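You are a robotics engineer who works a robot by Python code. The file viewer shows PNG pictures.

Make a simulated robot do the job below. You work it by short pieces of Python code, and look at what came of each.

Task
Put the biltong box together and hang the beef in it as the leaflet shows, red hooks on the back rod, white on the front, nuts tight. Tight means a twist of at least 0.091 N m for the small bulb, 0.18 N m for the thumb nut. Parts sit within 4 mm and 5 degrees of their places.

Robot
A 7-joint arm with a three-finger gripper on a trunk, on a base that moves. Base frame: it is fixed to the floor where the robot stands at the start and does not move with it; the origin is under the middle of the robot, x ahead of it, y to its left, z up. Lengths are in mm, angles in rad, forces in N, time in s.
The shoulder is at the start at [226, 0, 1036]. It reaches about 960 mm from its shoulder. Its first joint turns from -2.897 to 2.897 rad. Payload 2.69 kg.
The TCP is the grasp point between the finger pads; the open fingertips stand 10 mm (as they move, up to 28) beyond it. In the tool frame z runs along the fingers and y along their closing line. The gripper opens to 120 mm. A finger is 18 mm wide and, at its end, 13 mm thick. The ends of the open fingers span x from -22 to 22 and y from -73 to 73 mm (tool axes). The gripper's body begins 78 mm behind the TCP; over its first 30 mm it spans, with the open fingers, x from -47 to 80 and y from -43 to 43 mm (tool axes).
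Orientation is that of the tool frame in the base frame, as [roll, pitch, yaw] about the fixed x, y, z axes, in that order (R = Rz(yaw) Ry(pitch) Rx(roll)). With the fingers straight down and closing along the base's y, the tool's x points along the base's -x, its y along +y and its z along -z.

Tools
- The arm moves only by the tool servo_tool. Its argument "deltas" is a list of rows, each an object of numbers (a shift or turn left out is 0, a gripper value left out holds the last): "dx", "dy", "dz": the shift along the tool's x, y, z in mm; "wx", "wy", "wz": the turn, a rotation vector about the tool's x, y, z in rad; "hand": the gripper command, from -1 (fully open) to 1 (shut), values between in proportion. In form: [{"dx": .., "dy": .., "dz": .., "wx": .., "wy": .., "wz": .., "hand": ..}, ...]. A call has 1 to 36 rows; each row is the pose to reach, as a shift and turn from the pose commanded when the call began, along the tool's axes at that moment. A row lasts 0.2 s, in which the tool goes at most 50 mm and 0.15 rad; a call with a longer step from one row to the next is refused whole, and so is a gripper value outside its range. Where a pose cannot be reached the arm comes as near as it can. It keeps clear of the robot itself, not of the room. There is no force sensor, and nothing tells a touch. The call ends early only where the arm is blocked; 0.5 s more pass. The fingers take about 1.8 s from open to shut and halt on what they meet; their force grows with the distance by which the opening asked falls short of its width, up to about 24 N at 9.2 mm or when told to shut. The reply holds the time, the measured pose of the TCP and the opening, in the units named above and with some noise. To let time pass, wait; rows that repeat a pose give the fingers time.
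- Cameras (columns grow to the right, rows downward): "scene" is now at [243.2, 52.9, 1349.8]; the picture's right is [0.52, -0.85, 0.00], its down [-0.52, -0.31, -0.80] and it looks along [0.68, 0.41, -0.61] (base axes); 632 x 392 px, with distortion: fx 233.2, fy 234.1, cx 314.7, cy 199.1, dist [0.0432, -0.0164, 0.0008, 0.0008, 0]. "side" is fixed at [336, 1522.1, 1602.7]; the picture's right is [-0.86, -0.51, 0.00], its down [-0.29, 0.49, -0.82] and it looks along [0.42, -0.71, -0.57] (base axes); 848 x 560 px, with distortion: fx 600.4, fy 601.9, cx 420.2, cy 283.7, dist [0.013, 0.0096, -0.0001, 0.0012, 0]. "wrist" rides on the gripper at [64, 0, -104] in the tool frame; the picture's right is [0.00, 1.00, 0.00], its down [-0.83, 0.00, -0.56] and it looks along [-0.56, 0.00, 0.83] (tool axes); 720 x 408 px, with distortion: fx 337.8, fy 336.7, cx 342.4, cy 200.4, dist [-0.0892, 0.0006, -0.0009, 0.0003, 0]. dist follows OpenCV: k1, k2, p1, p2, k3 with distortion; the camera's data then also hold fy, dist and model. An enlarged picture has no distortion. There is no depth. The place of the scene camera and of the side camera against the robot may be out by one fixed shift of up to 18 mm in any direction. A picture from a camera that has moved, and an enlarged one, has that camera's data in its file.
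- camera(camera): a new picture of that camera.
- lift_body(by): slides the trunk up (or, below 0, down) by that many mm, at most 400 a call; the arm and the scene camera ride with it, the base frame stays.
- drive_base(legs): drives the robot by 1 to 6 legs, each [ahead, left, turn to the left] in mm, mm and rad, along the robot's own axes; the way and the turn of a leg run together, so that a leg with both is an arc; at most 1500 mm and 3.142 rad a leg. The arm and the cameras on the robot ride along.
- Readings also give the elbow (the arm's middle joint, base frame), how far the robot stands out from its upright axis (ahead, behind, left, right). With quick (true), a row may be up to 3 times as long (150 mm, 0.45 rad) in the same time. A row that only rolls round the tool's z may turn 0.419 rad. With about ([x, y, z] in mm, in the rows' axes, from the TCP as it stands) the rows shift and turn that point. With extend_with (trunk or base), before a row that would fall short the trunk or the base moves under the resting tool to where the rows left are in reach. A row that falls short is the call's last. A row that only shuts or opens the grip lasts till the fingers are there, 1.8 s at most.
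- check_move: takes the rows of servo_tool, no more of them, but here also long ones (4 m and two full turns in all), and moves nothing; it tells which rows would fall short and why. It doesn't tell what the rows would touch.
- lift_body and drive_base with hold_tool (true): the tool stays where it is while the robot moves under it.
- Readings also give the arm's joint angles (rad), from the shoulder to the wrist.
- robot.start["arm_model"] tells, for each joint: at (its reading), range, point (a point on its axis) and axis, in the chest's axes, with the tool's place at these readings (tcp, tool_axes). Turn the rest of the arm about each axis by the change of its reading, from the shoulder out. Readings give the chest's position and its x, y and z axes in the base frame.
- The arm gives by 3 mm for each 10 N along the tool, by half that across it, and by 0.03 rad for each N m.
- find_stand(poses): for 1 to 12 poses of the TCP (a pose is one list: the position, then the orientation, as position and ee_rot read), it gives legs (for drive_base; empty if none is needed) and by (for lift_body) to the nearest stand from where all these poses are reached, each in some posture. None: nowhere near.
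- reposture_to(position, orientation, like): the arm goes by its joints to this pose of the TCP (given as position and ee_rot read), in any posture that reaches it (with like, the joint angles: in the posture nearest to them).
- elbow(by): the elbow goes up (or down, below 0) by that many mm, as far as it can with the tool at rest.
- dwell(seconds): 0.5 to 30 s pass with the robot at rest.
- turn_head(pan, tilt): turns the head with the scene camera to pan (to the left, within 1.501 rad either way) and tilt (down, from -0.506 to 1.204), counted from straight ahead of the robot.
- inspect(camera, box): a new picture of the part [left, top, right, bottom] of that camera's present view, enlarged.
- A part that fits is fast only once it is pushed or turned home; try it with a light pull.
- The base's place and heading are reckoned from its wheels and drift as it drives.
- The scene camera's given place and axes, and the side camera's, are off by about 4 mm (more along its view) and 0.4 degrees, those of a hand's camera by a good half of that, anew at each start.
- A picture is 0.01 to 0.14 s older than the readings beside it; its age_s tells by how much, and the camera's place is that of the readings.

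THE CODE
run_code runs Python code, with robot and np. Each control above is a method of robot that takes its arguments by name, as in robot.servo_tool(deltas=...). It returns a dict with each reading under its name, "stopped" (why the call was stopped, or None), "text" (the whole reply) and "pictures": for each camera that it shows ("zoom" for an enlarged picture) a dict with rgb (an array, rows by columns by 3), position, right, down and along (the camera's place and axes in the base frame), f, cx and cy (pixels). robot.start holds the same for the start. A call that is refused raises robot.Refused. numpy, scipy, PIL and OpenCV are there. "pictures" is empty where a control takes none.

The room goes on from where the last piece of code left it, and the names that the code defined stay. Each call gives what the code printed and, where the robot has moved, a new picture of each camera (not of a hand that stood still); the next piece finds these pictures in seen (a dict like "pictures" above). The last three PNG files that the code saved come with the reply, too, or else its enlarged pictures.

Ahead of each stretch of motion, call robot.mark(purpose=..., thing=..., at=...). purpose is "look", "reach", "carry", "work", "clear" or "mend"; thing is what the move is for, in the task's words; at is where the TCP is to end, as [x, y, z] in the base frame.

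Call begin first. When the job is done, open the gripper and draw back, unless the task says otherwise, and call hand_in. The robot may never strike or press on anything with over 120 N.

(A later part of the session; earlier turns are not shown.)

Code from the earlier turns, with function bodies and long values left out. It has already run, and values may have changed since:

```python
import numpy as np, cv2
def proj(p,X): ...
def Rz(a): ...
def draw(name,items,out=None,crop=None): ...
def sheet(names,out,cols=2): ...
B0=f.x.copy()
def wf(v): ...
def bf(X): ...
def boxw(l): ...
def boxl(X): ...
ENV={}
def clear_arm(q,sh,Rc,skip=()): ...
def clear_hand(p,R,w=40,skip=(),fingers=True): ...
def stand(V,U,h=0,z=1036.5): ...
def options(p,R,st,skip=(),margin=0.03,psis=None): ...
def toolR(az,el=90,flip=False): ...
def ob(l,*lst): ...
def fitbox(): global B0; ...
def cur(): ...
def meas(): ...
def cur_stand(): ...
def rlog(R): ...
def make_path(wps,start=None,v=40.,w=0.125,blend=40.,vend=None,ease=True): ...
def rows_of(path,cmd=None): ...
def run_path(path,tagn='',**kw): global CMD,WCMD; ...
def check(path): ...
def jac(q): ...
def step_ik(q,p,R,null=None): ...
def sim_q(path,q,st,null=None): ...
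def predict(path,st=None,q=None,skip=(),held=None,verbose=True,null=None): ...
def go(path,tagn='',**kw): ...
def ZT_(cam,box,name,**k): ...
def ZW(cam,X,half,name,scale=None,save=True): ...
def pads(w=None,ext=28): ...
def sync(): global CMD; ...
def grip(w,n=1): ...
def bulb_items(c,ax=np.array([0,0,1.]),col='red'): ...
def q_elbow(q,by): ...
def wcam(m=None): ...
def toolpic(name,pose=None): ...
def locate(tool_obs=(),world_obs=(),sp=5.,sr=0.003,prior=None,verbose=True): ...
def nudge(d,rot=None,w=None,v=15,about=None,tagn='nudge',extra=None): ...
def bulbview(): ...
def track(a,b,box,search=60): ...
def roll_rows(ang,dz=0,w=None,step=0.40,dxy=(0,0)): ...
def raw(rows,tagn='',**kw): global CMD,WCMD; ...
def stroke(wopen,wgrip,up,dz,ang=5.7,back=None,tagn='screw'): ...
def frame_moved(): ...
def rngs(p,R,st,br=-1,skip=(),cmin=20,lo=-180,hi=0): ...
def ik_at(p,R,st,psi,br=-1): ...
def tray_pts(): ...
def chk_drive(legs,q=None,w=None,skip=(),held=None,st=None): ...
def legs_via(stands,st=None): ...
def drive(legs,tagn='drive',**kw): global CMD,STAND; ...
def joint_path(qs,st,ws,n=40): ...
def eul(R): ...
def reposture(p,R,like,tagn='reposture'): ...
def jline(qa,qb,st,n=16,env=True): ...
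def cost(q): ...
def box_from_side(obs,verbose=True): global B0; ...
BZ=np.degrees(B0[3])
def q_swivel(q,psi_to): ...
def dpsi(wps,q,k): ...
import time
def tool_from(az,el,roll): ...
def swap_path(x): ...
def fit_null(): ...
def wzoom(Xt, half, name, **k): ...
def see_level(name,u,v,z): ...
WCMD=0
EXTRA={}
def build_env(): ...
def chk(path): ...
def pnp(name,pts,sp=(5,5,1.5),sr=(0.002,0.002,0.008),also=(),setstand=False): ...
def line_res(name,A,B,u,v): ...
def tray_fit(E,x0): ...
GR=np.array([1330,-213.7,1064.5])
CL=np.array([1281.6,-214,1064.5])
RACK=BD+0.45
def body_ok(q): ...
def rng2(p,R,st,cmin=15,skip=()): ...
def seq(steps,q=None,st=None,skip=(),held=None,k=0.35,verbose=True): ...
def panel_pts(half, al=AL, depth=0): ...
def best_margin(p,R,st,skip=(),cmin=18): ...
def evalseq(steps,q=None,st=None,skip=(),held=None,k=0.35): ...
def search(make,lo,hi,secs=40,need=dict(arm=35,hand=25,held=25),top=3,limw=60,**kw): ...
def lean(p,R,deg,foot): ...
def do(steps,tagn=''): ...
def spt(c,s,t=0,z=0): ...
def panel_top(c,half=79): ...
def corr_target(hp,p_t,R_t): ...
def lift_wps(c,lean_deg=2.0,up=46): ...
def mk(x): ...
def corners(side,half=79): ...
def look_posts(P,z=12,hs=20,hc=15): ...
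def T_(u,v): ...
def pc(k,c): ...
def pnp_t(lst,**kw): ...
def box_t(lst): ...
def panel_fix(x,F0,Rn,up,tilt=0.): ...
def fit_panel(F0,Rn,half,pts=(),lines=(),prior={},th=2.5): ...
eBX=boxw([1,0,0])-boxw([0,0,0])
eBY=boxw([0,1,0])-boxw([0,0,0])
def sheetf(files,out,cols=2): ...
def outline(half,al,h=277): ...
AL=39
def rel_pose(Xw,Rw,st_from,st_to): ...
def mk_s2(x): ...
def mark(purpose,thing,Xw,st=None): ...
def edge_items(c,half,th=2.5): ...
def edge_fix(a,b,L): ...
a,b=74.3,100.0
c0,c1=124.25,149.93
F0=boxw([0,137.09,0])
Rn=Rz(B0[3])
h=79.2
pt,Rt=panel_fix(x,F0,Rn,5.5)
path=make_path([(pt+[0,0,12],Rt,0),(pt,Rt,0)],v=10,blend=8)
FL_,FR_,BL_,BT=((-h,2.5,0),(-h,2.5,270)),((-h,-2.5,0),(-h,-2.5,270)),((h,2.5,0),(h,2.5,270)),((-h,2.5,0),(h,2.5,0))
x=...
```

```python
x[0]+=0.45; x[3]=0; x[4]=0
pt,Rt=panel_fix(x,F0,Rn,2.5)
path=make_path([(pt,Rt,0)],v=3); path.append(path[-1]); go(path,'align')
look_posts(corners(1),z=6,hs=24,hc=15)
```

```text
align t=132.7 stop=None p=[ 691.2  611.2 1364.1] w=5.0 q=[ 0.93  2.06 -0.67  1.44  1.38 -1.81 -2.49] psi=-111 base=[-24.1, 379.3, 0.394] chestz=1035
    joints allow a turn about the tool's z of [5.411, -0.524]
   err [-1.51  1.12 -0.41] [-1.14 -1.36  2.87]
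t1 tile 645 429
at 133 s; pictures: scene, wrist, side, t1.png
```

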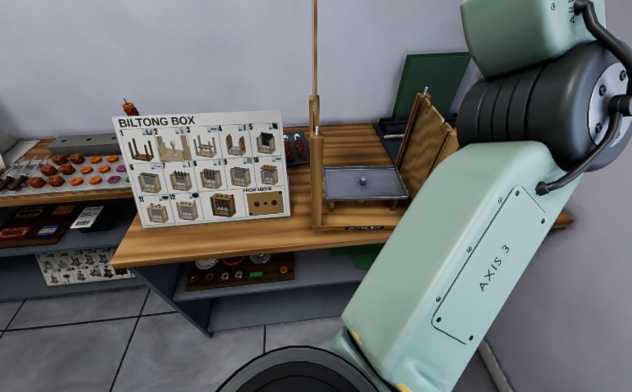

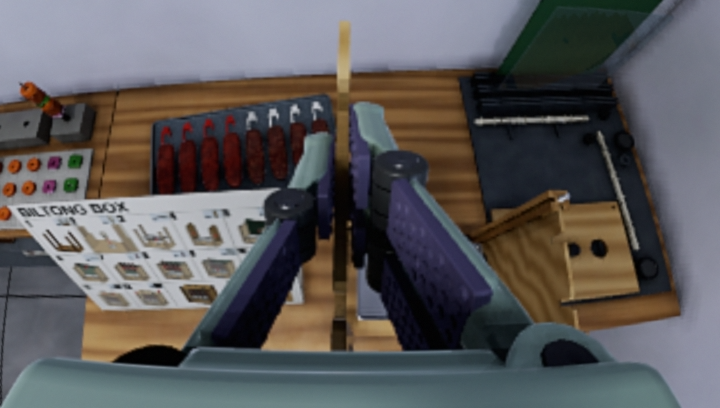

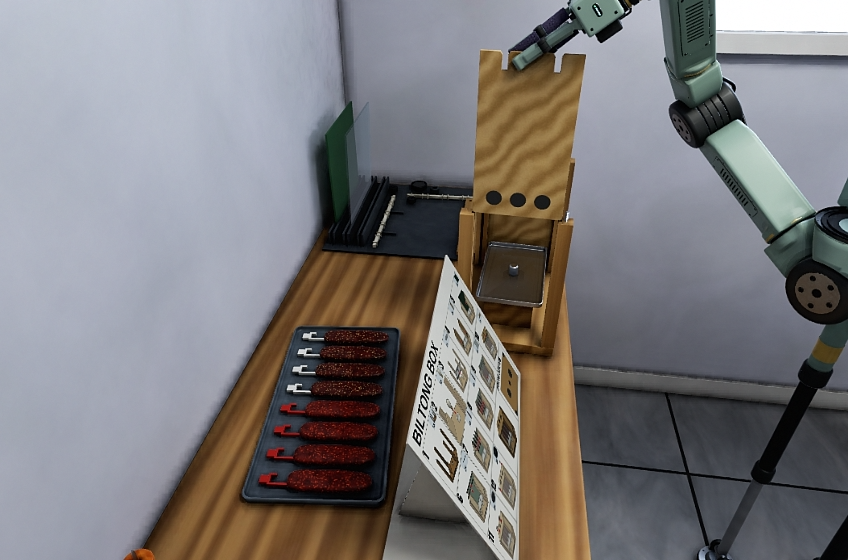

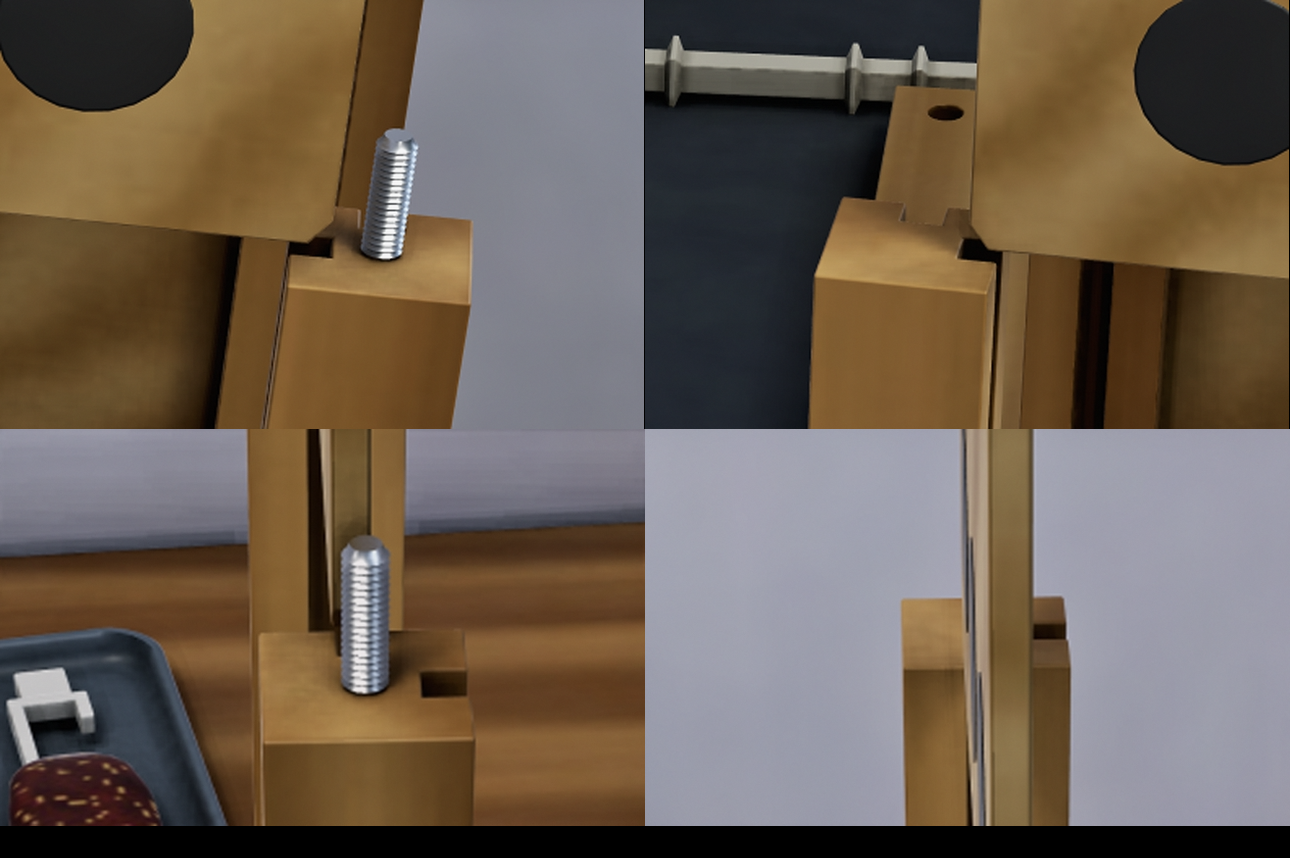

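```python
pnp_t([(boxw([*X,0]),u,v) for X,u,v in [((-a,c1),260,633),((-a,c0),464,630),((-b,c0),473,737),((-b,c1),263,741),((b,c1),901,600),((a,c1),903,669),((a,c0),1070,666),((b,c0),1062,597)]])
x=fit_panel(F0,Rn,h,pts=[((-h+3,2.5,0),310,243),((-h,2.5,4),334,222),((h-3,2.5,0),989,250),((h,2.5,4),971,224),((-h,2.5,4),336,609),((-h+3,2.5,0),336,627)],
  lines=[(*FL_,333,432),(*FR_,371,432),(*FR_,371,530),(*FL_,990,432),(*FL_,991,822),(*FR_,1033,432),(*FR_,1031,822),(*BL_,960,432),(*BL_,962,655),(*BT,975,822),(*BT,321,440),(*BT,328,580),(*FL_,364,2),(*BL_,980,2)],prior={5:(rlog(meas()[1]@toolR(BZ,AL).T)[2],0.008)})
```

```text
pnp [-6.64  4.05 -0.16] [ 0.48 -0.81 -3.69] res px 1.9
panel: off (along,normal,up) [-1.08  1.11  2.35] rot mrad [-6.26  1.68 -0.72] sd [0.09 0.08 0.11] [1.64 1.4  1.05] res 3.2
  corners [array([-1.08,  1.17,  2.49]), array([-1.08,  1.05,  2.22])]
at 133 s; pictures: none, as the robot has not moved
```

```python
p,R=cur(); p2=p-0.55*eBY+0.35*eBX
path=[(p2,R,0),(p2+[0,0,-1],R,0),(p2+[0,0,-3],R,0),(p2+[0,0,-5.5],R,0),(p2+[0,0,-8],R,0)]
go(path,'enter'); look_posts(corners(1),z=6,hs=24,hc=15)
```

```text
enter t=134.0 stop=None p=[ 691.8  611.  1355.1] w=5.0 q=[ 0.93  2.04 -0.67  1.47  1.38 -1.81 -2.48] psi=-111 base=[-24.1, 379.3, 0.394] chestz=1035
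    joints allow a turn about the tool's z of [5.411, -0.524]
   err [-1.41  1.33 -1.41] [-2.99 -4.1   0.62]
t1 tile 645 429
at 134 s; pictures: scene, wrist, side, t1.png
```

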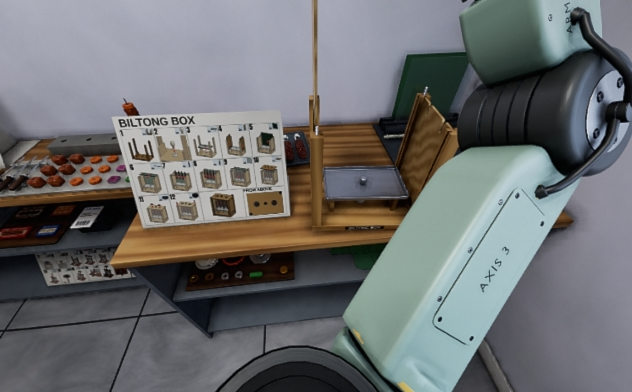

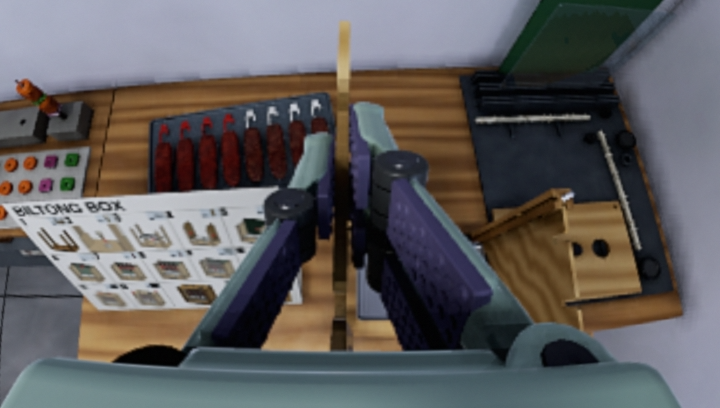

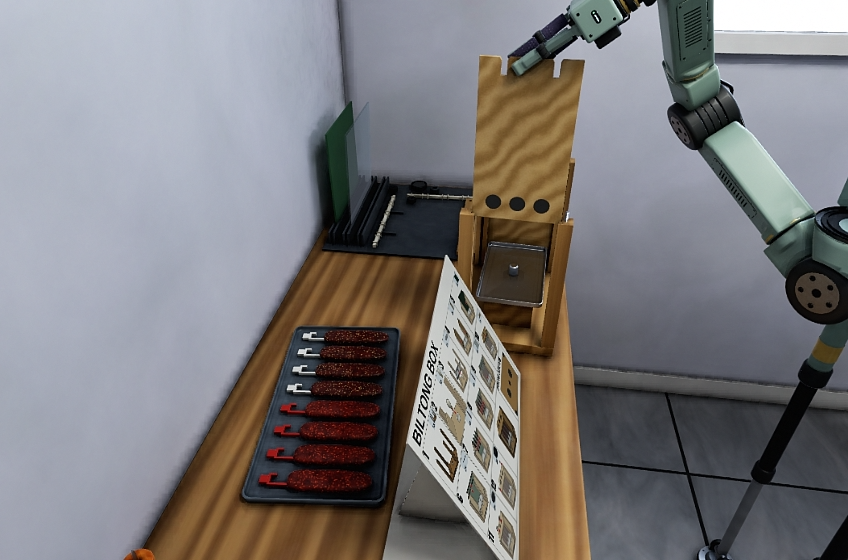

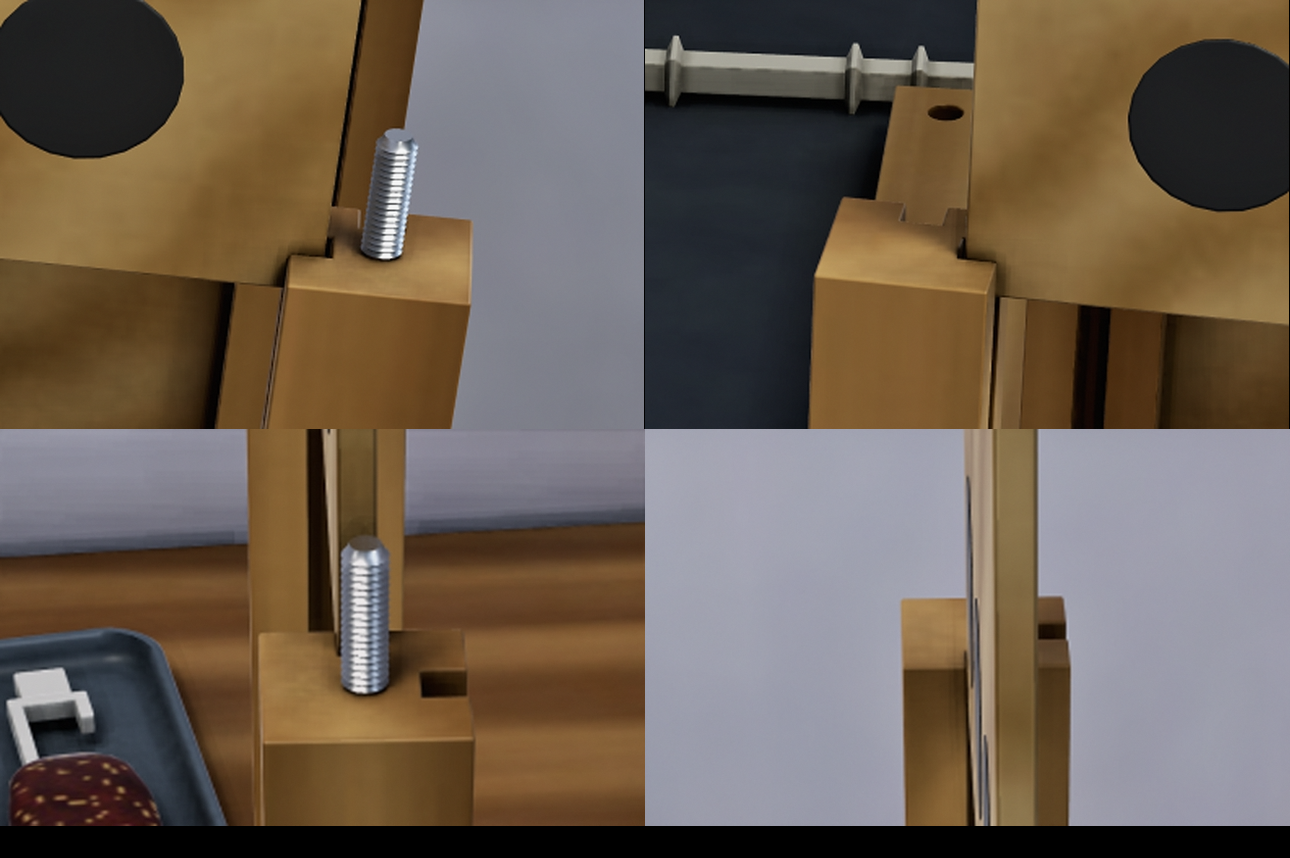

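```python
p,R=cur()
path=make_path([(p-0.8*eBY-0.2*eBX+[0,0,-262],R,None)],v=22)
predict(path)
if chk(path): go(path,'lower')
look_posts(corners(1),z=10,hs=34,hc=15)
```

```text
rows 14 arm 116 wrist/studFL @13 | hand 17 hand/studFL @13  | lim 0.14 j2 @0  psi [-110, -107, -105, -103, -101, -99, -98] -97 q [ 1.24  1.72 -1.03  2.15  1.24 -1.45 -2.14]
lower t=137.3 stop=None p=[ 692.1  608.9 1093.8] w=5.0 q=[ 1.13  1.54 -0.93  2.16  1.13 -1.64 -2.21] psi=-111 base=[-24.0, 379.3, 0.394] chestz=1037
    joints allow a turn about the tool's z of [5.411, -0.873]
   err [-1.18  0.06 -0.71] [-0.45 -5.34  0.09]
t1 tile 645 429
at 137 s; pictures: scene, wrist, side, t1.png
```

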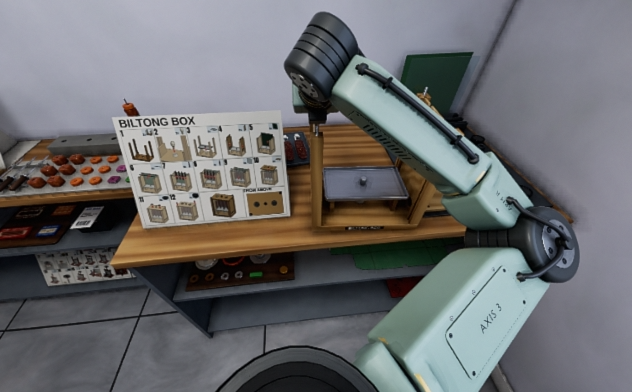

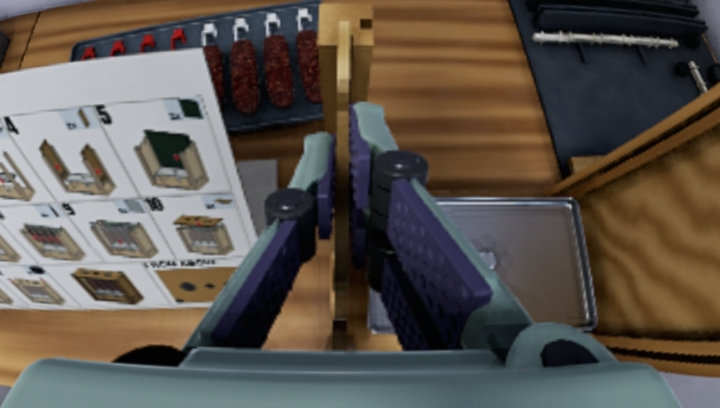

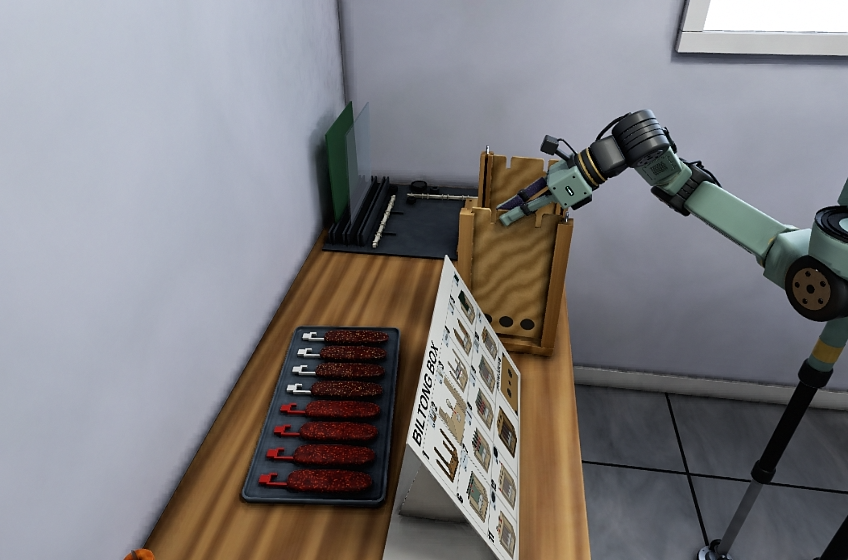

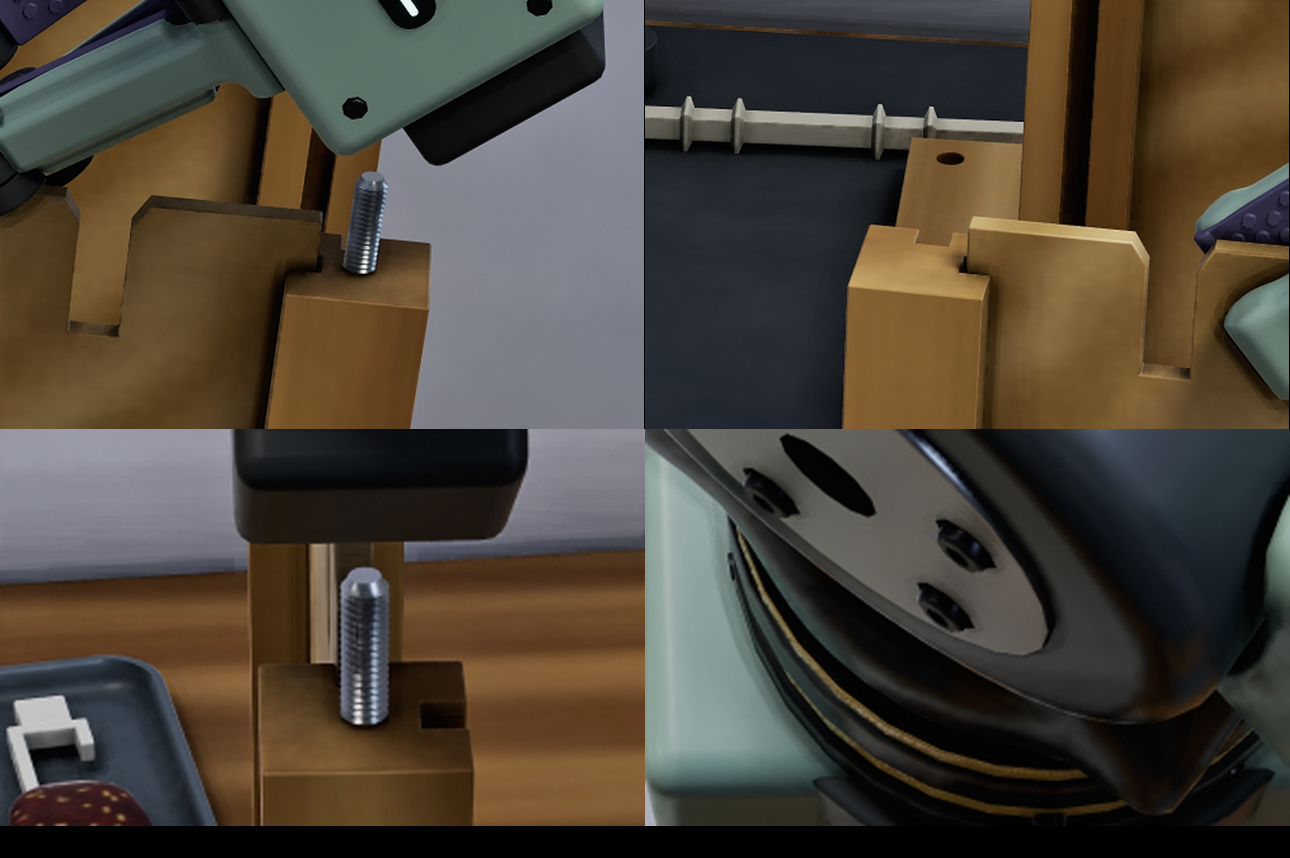

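```python
p,R=cur(); p2=p+[0,0,-10.3]
path=make_path([(p2,R,None)],v=6)+[(p2,R,WCMD)]
go(path,'seat')
mark('clear','side panel',p2+[0,0,70])
go([(p2,R,22)],'open')
look_posts(corners(1),z=10,hs=34,hc=15)
EXTRA['panelL']=(-80,80,134.5,139.5,-279,-2); build_env()
```

```text
seat t=138.1 stop=None p=[ 693.6  609.7 1084. ] w=5.0 q=[ 1.14  1.52 -0.95  2.17  1.11 -1.63 -2.21] psi=-111 base=[-24.1, 379.3, 0.394] chestz=1037
    joints allow a turn about the tool's z of [5.411, -0.873]
   err [ 0.32  0.86 -0.21] [-0.5  -3.25 -0.13]
open t=138.9 stop=None p=[ 693.5  610.1 1084.3] w=22.1 q=[ 1.13  1.52 -0.95  2.17  1.11 -1.63 -2.21] psi=-111 base=[-24.1, 379.3, 0.394] chestz=1037
    joints allow a turn about the tool's z of [5.411, -0.873]
   err [0.22 1.26 0.09] [-0.5  -3.25 -0.13]
t1 tile 645 429
at 139 s; pictures: scene, wrist, side, t1.png
```

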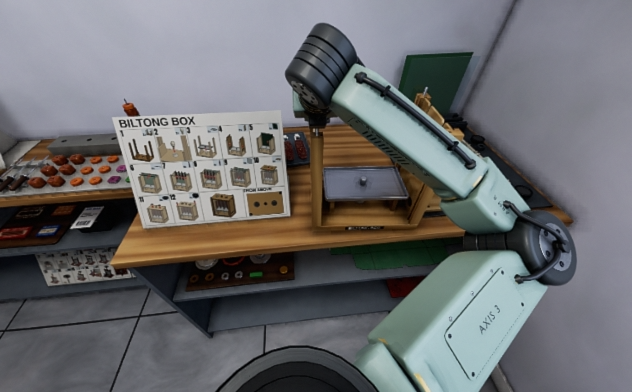

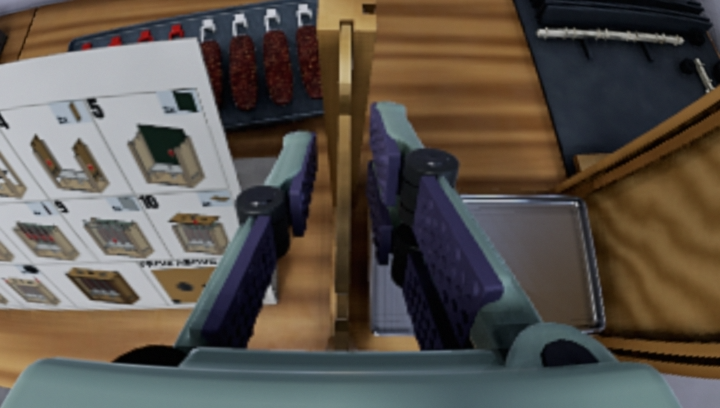

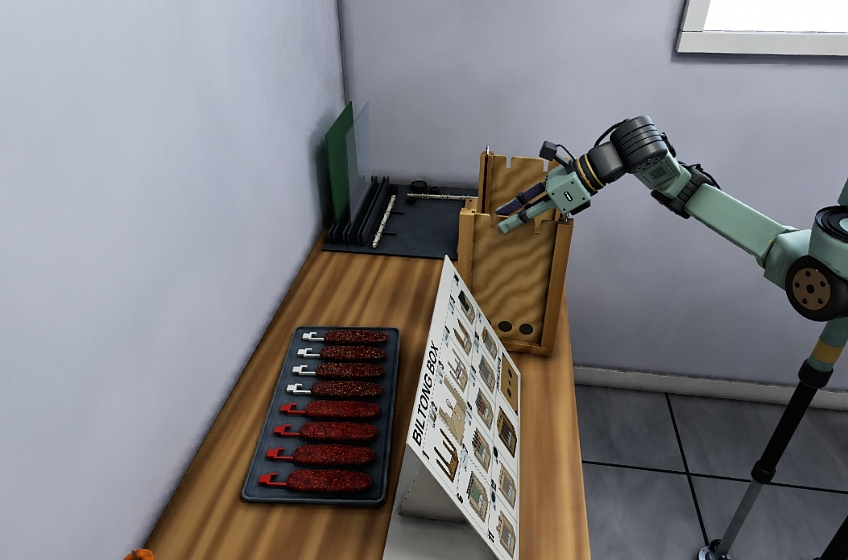

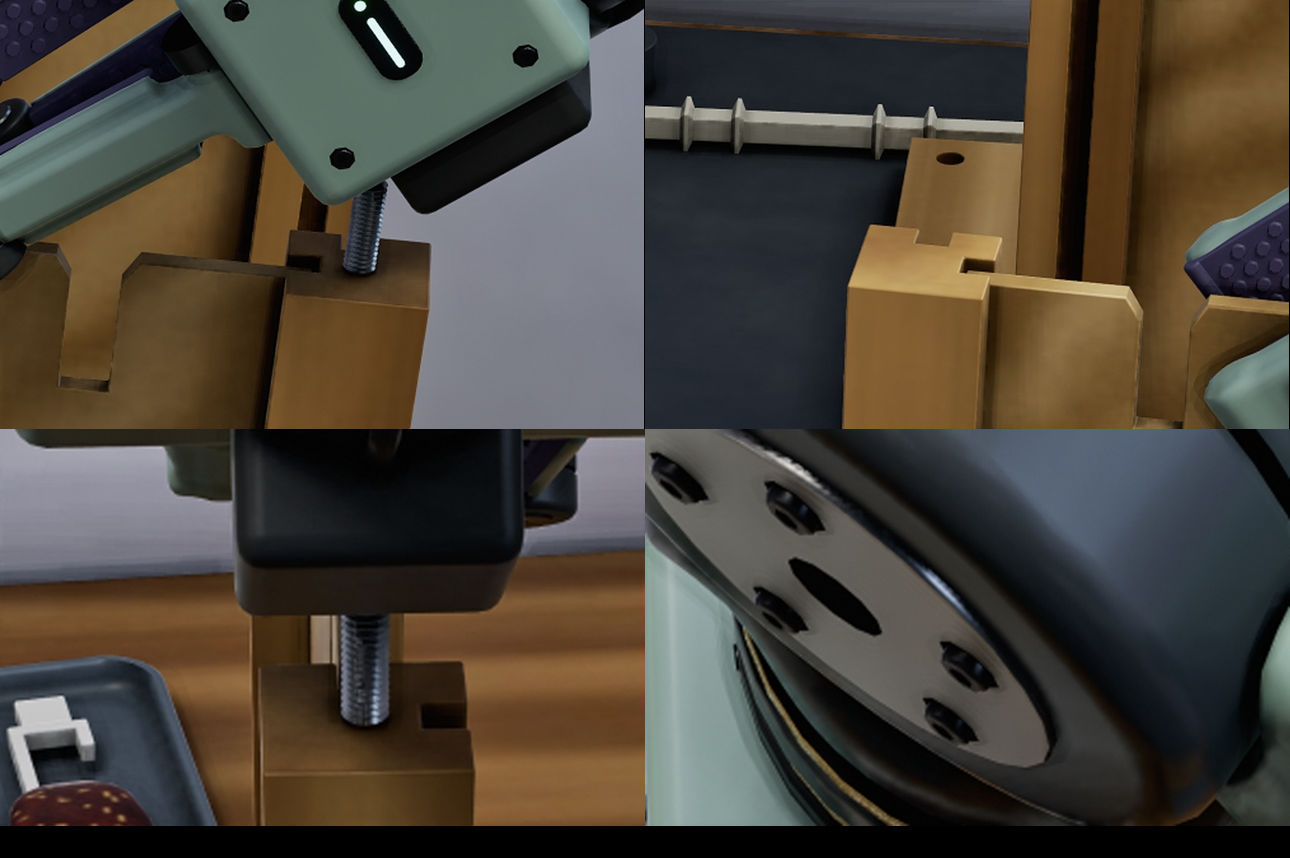

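```python
ZT_('scene',[134,164,198,198],'L0',scale=2.0); ZT_('scene',[194,162,258,196],'L1',scale=2.0); ZT_('wrist',[0,205,130,290],'L2',scale=1.8)
```

```text
at 139 s; pictures: L0.png, L1.png, L2.png
```

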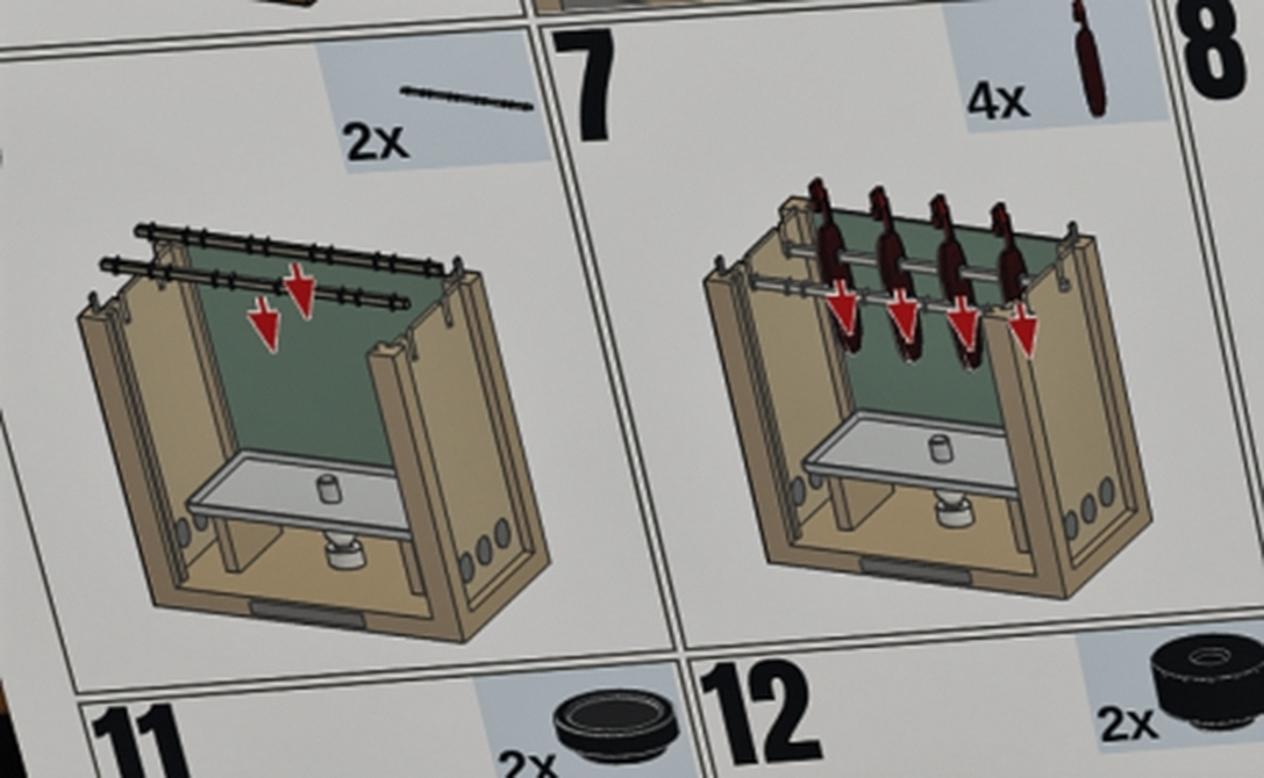

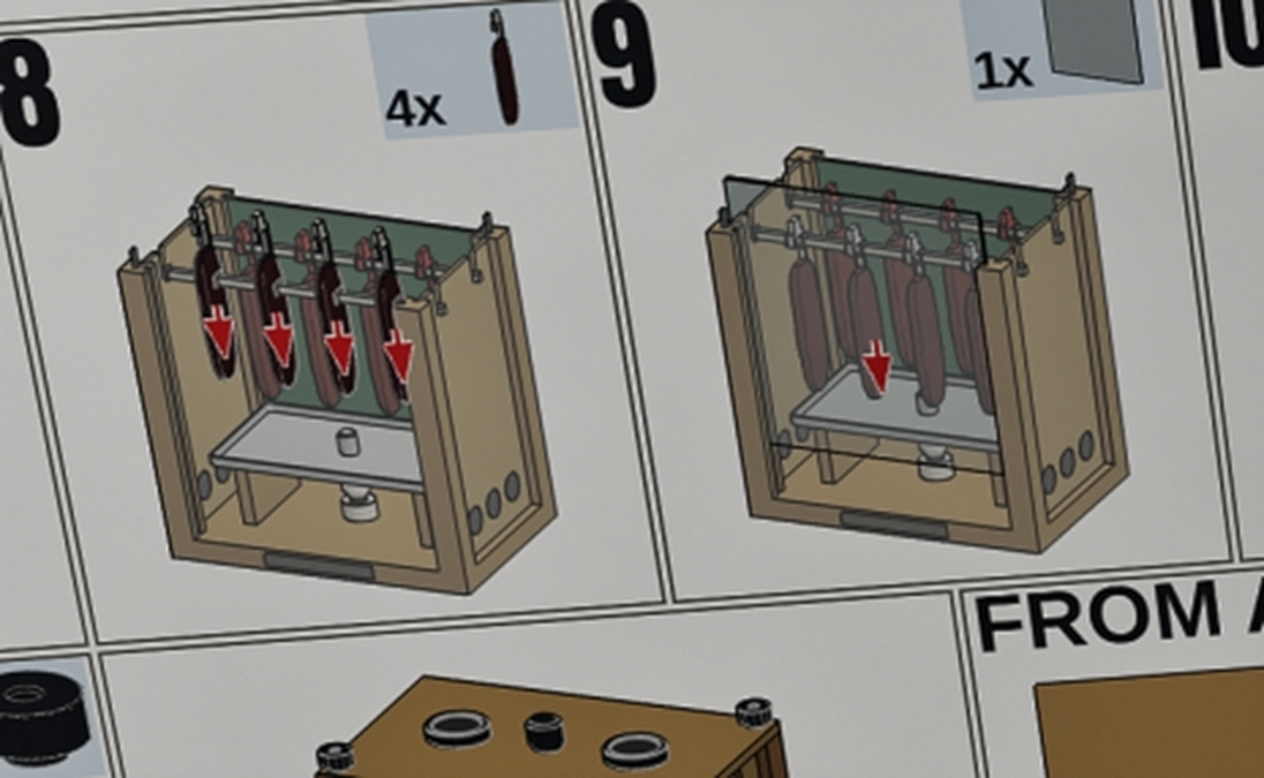

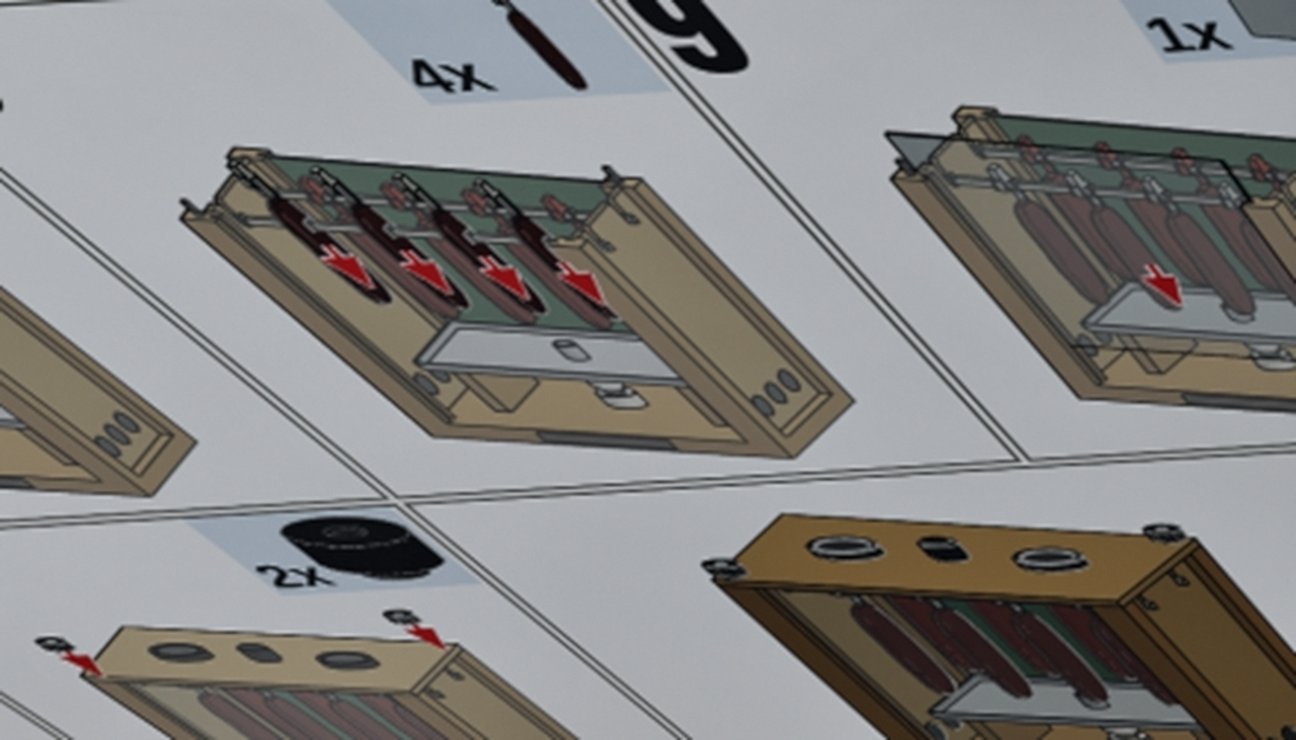

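```python
ZT_('scene',[202,169,220,181],'L0',scale=1.02,save=False); ZT_('scene',[214,161,226,169],'L1',scale=1.02,save=False); ZT_('scene',[230,169,248,181],'L2',scale=1.02,save=False); ZT_('scene',[172,170,190,182],'L3',scale=1.02,save=False)
sheet(['L0','L1','L2','L3'],'t1')
ZT_('wrist',[15,215,70,245],'L2',scale=1.8)
```

```text
t1 tile 645 397
at 139 s; pictures: t1.png, L2.png
```

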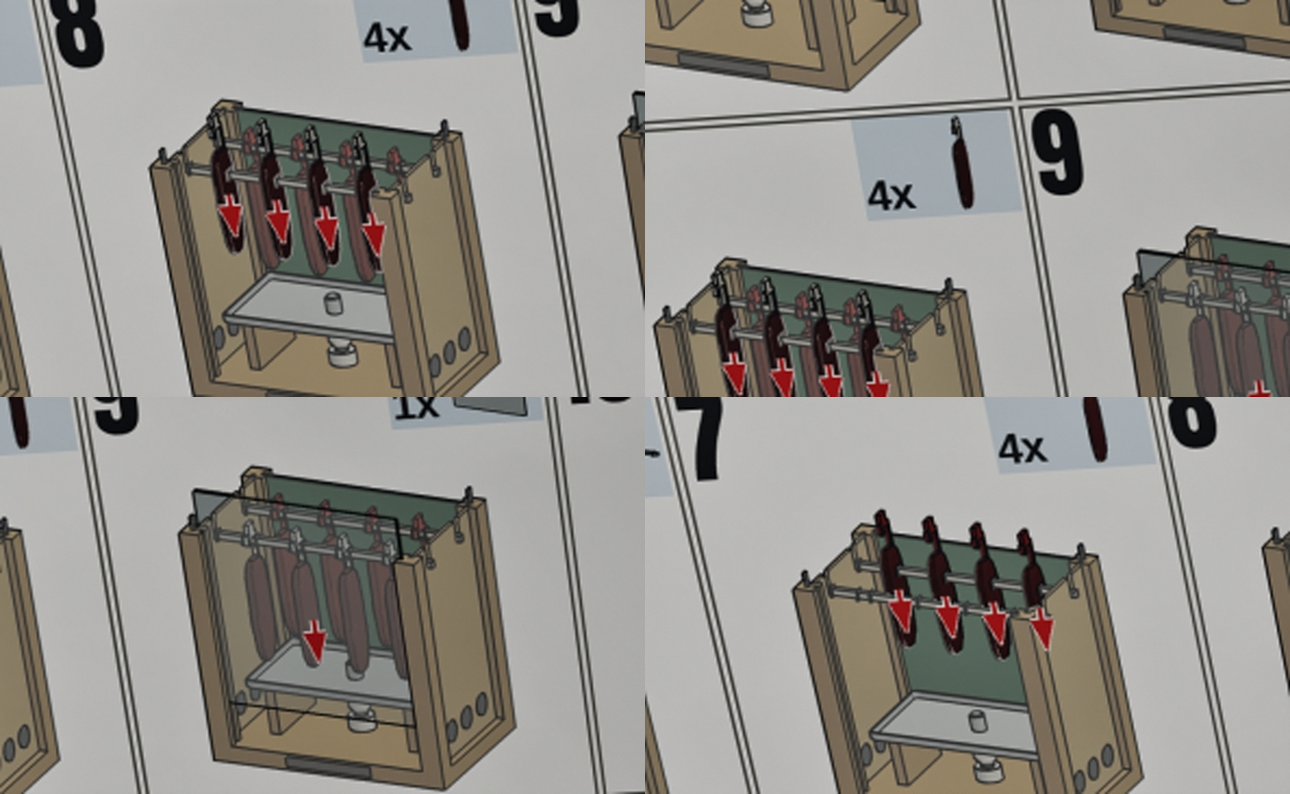

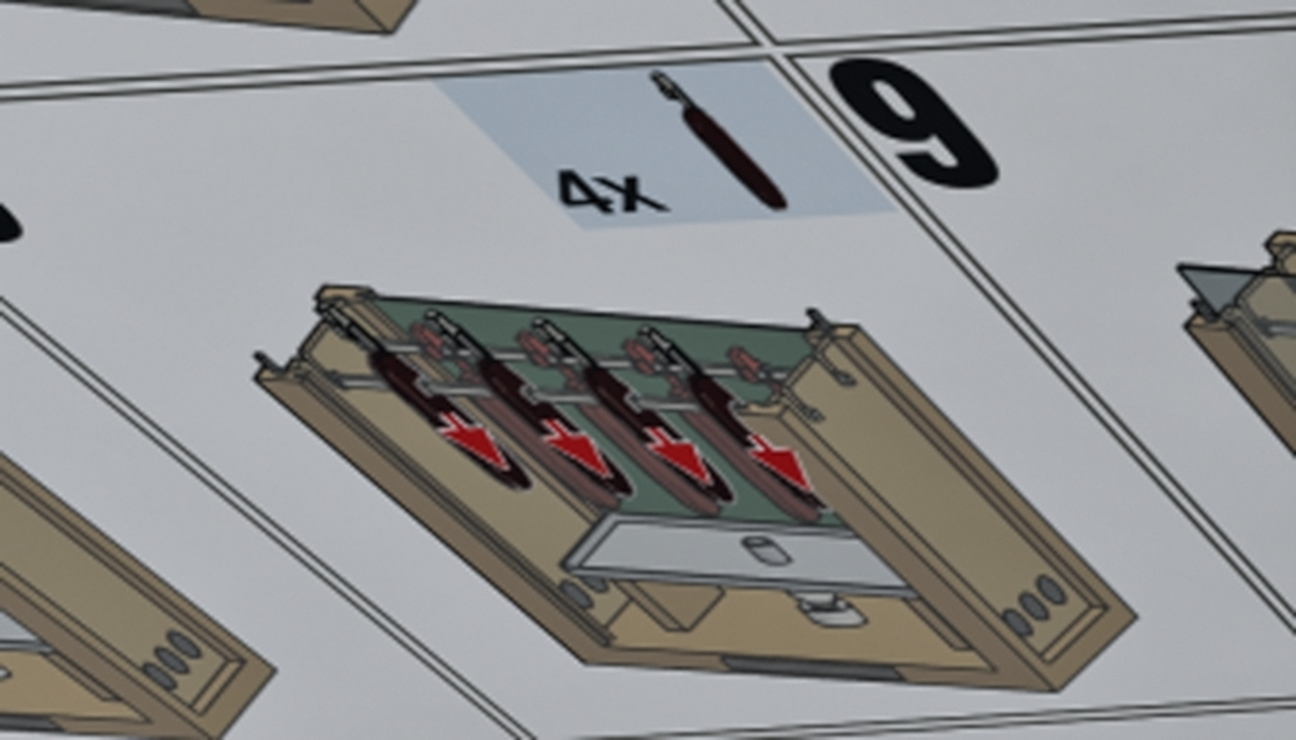

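```python
t0=time.time()
for az in (90,-90):
  for bx in (87,-87):
    print('az',az,'bx',bx)
    for V in (400,480,560,620):
        row=[]
        for U in ((-100,-30,40,110,180,250) if az>0 else (250,330,410,490,570,650)):
            st=stand(V,U); R=toolR(BZ+az,36)
            row.append('%d: %s | %s'%(U,rng2(boxw([bx,0,290]),R,st),rng2(boxw([bx,0,-2]),R,st)))
        print('  V',V,'  ;  '.join(row))
print(time.time()-t0)
```

```text
az 90 bx 87
  V 400 -100: -180:-130 | -175:-70  ;  -30: -165:-125 | -170:-70  ;  40: -150:-125 | -165:-75(x-165:-165)  ;  110: . | -160:-75(x-160:-160)  ;  180: . | -155:-80(x-155:-155)  ;  250: . | -145:-80(x-145:-140)
  V 480 -100: -160:-105 | -170:-65  ;  -30: -155:-105 | -165:-70  ;  40: -155:-105 | -165:-75  ;  110: -145:-110 | -160:-80  ;  180: -130:-110 | -155:-80(x-155:-155)  ;  250: . | -150:-80(x-150:-145)
  V 560 -100: -105:-105 | -100:-70  ;  -30: -120:-105 | -125:-70  ;  40: -135:-105 | -150:-75  ;  110: -155:-105(x-155:-140) | -160:-80(x-160:-155)  ;  180: -145:-105(x-145:-140) | -155:-85(x-155:-150)  ;  250: -125:-110 | -150:-85(x-150:-150)
  V 620 -100: -155:-140 | -160:-70  ;  -30: -160:-100 | -105:-75  ;  40: -120:-100 | -130:-80  ;  110: -140:-110(x-140:-125) | -150:-85(x-150:-140)  ;  180: -155:-115(x-155:-125) | -160:-85(x-160:-140)  ;  250: -140:-120(x-140:-130) | -150:-90(x-150:-140)
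az 90 bx -87
  V 400 -100: . | -90:-70  ;  -30: -115:-105 | -115:-70  ;  40: -130:-105 | -140:-75  ;  110: -145:-105 | -160:-80  ;  180: -150:-105 | -160:-85  ;  250: -135:-110 | -150:-85
  V 480 -100: -155:-120 | -160:-65  ;  -30: -160:-140 | -165:-75  ;  40: -165:-105 | -120:-80  ;  110: -130:-115 | -140:-85  ;  180: -145:-120 | -155:-90  ;  250: -145:-130 | -155:-90
  V 560 -100: -150:-100 | -155:-80  ;  -30: -160:-115 | .  ;  40: -175:-140(x-175:-170) | .  ;  110: -180:-160(x-180:-165) | -175:-95(x-175:-170)  ;  180: -175:-135(x-175:-175) | -150:-100  ;  250: -155:-145 | -160:-100
  V 620 -100: -145:-105 | .  ;  -30: -165:-105(x-165:-165) | .  ;  40: -180:-135(x-180:-160) | .  ;  110: -180:-160(x-180:-160) | .  ;  180: -180:-175(x-180:-175) | -180:-120(x-180:-180)  ;  250: . | -160:-115
az -90 bx 87
  V 400 250: . | .  ;  330: . | .  ;  410: . | .  ;  490: . | -70:-60  ;  570: . | -180:-60(x-170:-170)  ;  650: . | -180:-55(x-150:-105)
  V 480 250: . | .  ;  330: . | .  ;  410: . | .  ;  490: . | -65:-65  ;  570: -180:-175 | -80:-65  ;  650: . | -180:-65
  V 560 250: . | .  ;  330: . | .  ;  410: . | .  ;  490: . | .  ;  570: . | .  ;  650: -180:-175 | -180:-80(x-180:-180)
  V 620 250: . | .  ;  330: . | .  ;  410: . | .  ;  490: . | .  ;  570: . | .  ;  650: . | -90:-80
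az -90 bx -87
  V 400 250: . | .  ;  330: . | .  ;  410: . | .  ;  490: . | .  ;  570: . | .  ;  650: . | -90:-80
  V 480 250: . | .  ;  330: . | .  ;  410: . | .  ;  490: . | .  ;  570: . | .  ;  650: . | -90:-80
  V 560 250: . | .  ;  330: . | .  ;  410: . | .  ;  490: . | .  ;  570: . | -80:-80  ;  650: . | -90:-80
  V 620 250: -180:-170(x-180:-170) | .  ;  330: -180:-180(x-180:-180) | .  ;  410: . | .  ;  490: . | .  ;  570: . | -85:-80  ;  650: . | -100:-80
3.657628297805786
at 139 s; pictures: none, as the robot has not moved
```

```python
def grid(half,al,h=277,nx=17,nz=7):
    R=toolR(0,al); return np.array([[x,0,-z] for x in np.linspace(-half,half,nx) for z in np.linspace(0,h,nz)])@R
print(GR,CL,ENV['green'],ENV['clear'],ENV['wallB'],ENV['rack'])
def green_pose(al,ln,yw,dv=0,ds=0):
    c=np.array([GR[0],GR[1]+ds,1064.5]); p,R=lean(wf(c),toolR(RACK-90+yw,al),ln,wf([c[0],c[1],803.])); return p+wf([dv,0,0])-wf([0,0,0]),R
for al in (30,36):
  for ln,yw in ((0,0),(2,0),(3,0),(3,2),(3,4)):
    p,R=green_pose(al,ln,yw); out=[]
    for V,U in ((630,-110),(630,-70),(630,-30)):
        st=stand(V,U); o=[x for x in options(p,R,st,('green','clear'),0.0,psis=np.radians(np.arange(-140,-19,5))) if x[1][5]<0 and x[1][1]>0]
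        if o:
            b=max(o,key=lambda x:min(x[3],30)+100*min(x[2],0.1)); out.append('psi %d lim %.2f clr %.0f %s q4 %.2f'%(np.degrees(b[0]),b[2],*clear_arm(b[1],*st,('green','clear')),b[1][3]))
        else: out.append('.')
    print(al,ln,yw,'V %.0f'%bf(p)[0],'hand',[round(a) if not isinstance(a,str) else a for a in clear_hand(p,R,20,('green','clear'))],out)
```

```text
[1330.  -213.7 1064.5] [1281.6 -214.  1064.5] (array([1311.73,  306.68,  925.5 ]), array([[ 0.93, -0.38,  0.  ],
       [ 0.38,  0.93,  0.  ],
       [ 0.  ,  0.  ,  1.  ]]), array([  3. , 129. , 139.5])) (array([1267.32,  288.47,  925.5 ]), array([[ 0.93, -0.38,  0.  ],
       [ 0.38,  0.93,  0.  ],
       [ 0.  ,  0.  ,  1.  ]]), array([  3. , 129. , 139.5])) (array([1066.22, 1193.87, 1250.  ]), array([[ 0.93, -0.38,  0.  ],
       [ 0.38,  0.93,  0.  ],
       [ 0.  ,  0.  ,  1.  ]]), array([  60.5, 1300. , 1250. ])) (array([1270.29,  289.14,  803.5 ]), array([[ 0.93, -0.38,  0.  ],
       [ 0.38,  0.93,  0.  ],
       [ 0.  ,  0.  ,  1.  ]]), array([ 47. , 180.5,  17.5]))
30 0 0 V 1330 hand [7, 'hand/wallB'] ['psi -55 lim 0.14 clr 6 wrist/wallB q4 0.38', 'psi -40 lim 0.17 clr 6 wrist/wallB q4 0.48', 'psi -80 lim 0.12 clr 6 wrist/wallB q4 0.52']
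30 2 0 V 1321 hand [17, 'hand/wallB'] ['psi -55 lim 0.11 clr 19 wrist/wallB q4 0.62', 'psi -55 lim 0.14 clr 19 wrist/wallB q4 0.67', 'psi -59 lim 0.16 clr 19 wrist/wallB q4 0.70']
30 3 0 V 1316 hand [22, 'hand/wallB'] ['psi -50 lim 0.13 clr 25 wrist/wallB q4 0.69', 'psi -59 lim 0.11 clr 25 wrist/wallB q4 0.74', 'psi -59 lim 0.15 clr 25 wrist/wallB q4 0.77']
30 3 2 V 1316 hand [25, 'hand/wallB'] ['psi -55 lim 0.11 clr 33 wrist/wallB q4 0.77', 'psi -59 lim 0.12 clr 33 wrist/wallB q4 0.81', 'psi -70 lim 0.11 clr 33 wrist/wallB q4 0.83']
30 3 4 V 1316 hand [28, 'hand/wallB'] ['psi -55 lim 0.13 clr 40 wrist/wallB q4 0.83', 'psi -65 lim 0.10 clr 40 wrist/wallB q4 0.87', 'psi -70 lim 0.12 clr 40 wrist/wallB q4 0.89']
36 0 0 V 1330 hand [7, 'hand/wallB'] ['.', 'psi -50 lim 0.20 clr 5 wrist/wallB q4 0.40', 'psi -85 lim 0.13 clr 5 wrist/wallB q4 0.44']
36 2 0 V 1321 hand [17, 'hand/wallB'] ['psi -55 lim 0.13 clr 19 wrist/wallB q4 0.59', 'psi -65 lim 0.12 clr 19 wrist/wallB q4 0.64', 'psi -75 lim 0.11 clr 19 wrist/wallB q4 0.66']
36 3 0 V 1316 hand [22, 'hand/wallB'] ['psi -45 lim 0.13 clr 26 wrist/wallB q4 0.67', 'psi -50 lim 0.14 clr 26 wrist/wallB q4 0.72', 'psi -59 lim 0.18 clr 26 wrist/wallB q4 0.73']
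36 3 2 V 1316 hand [25, 'hand/wallB'] ['psi -59 lim 0.11 clr 33 wrist/wallB q4 0.74', 'psi -65 lim 0.12 clr 33 wrist/wallB q4 0.78', 'psi -75 lim 0.11 clr 33 wrist/wallB q4 0.80']
36 3 4 V 1316 hand [28, 'hand/wallB'] ['psi -59 lim 0.13 clr 40 wrist/wallB q4 0.81', 'psi -70 lim 0.10 clr 40 wrist/wallB q4 0.84', 'psi -75 lim 0.12 clr 40 wrist/wallB q4 0.85']
at 139 s; pictures: none, as the robot has not moved
```

```python
ZW('side',spt(GR,129,0,-5),30,'A0',scale=0.76,save=False); ZW('side',spt(GR,129,-30,-255),45,'A1',scale=0.76,save=False)
ZW('side',spt(GR,-129,0,-5),30,'A2',scale=0.76,save=False); ZW('side',spt(CL,129,0,-5),30,'A3',scale=0.76,save=False)
it=[]
for c in (GR,CL):
    for t in (-2.5,2.5): it.append(([spt(c,-129,t),spt(c,129,t),spt(c,129,t,-277)],'lime'))
for n in ['A0','A1','A2','A3']: draw(n,it,out=n+'d')
sheetf(['A0d','A1d','A2d','A3d'],'t1')
```

```text
t1 tile 644 429
at 139 s; pictures: t1.png
```

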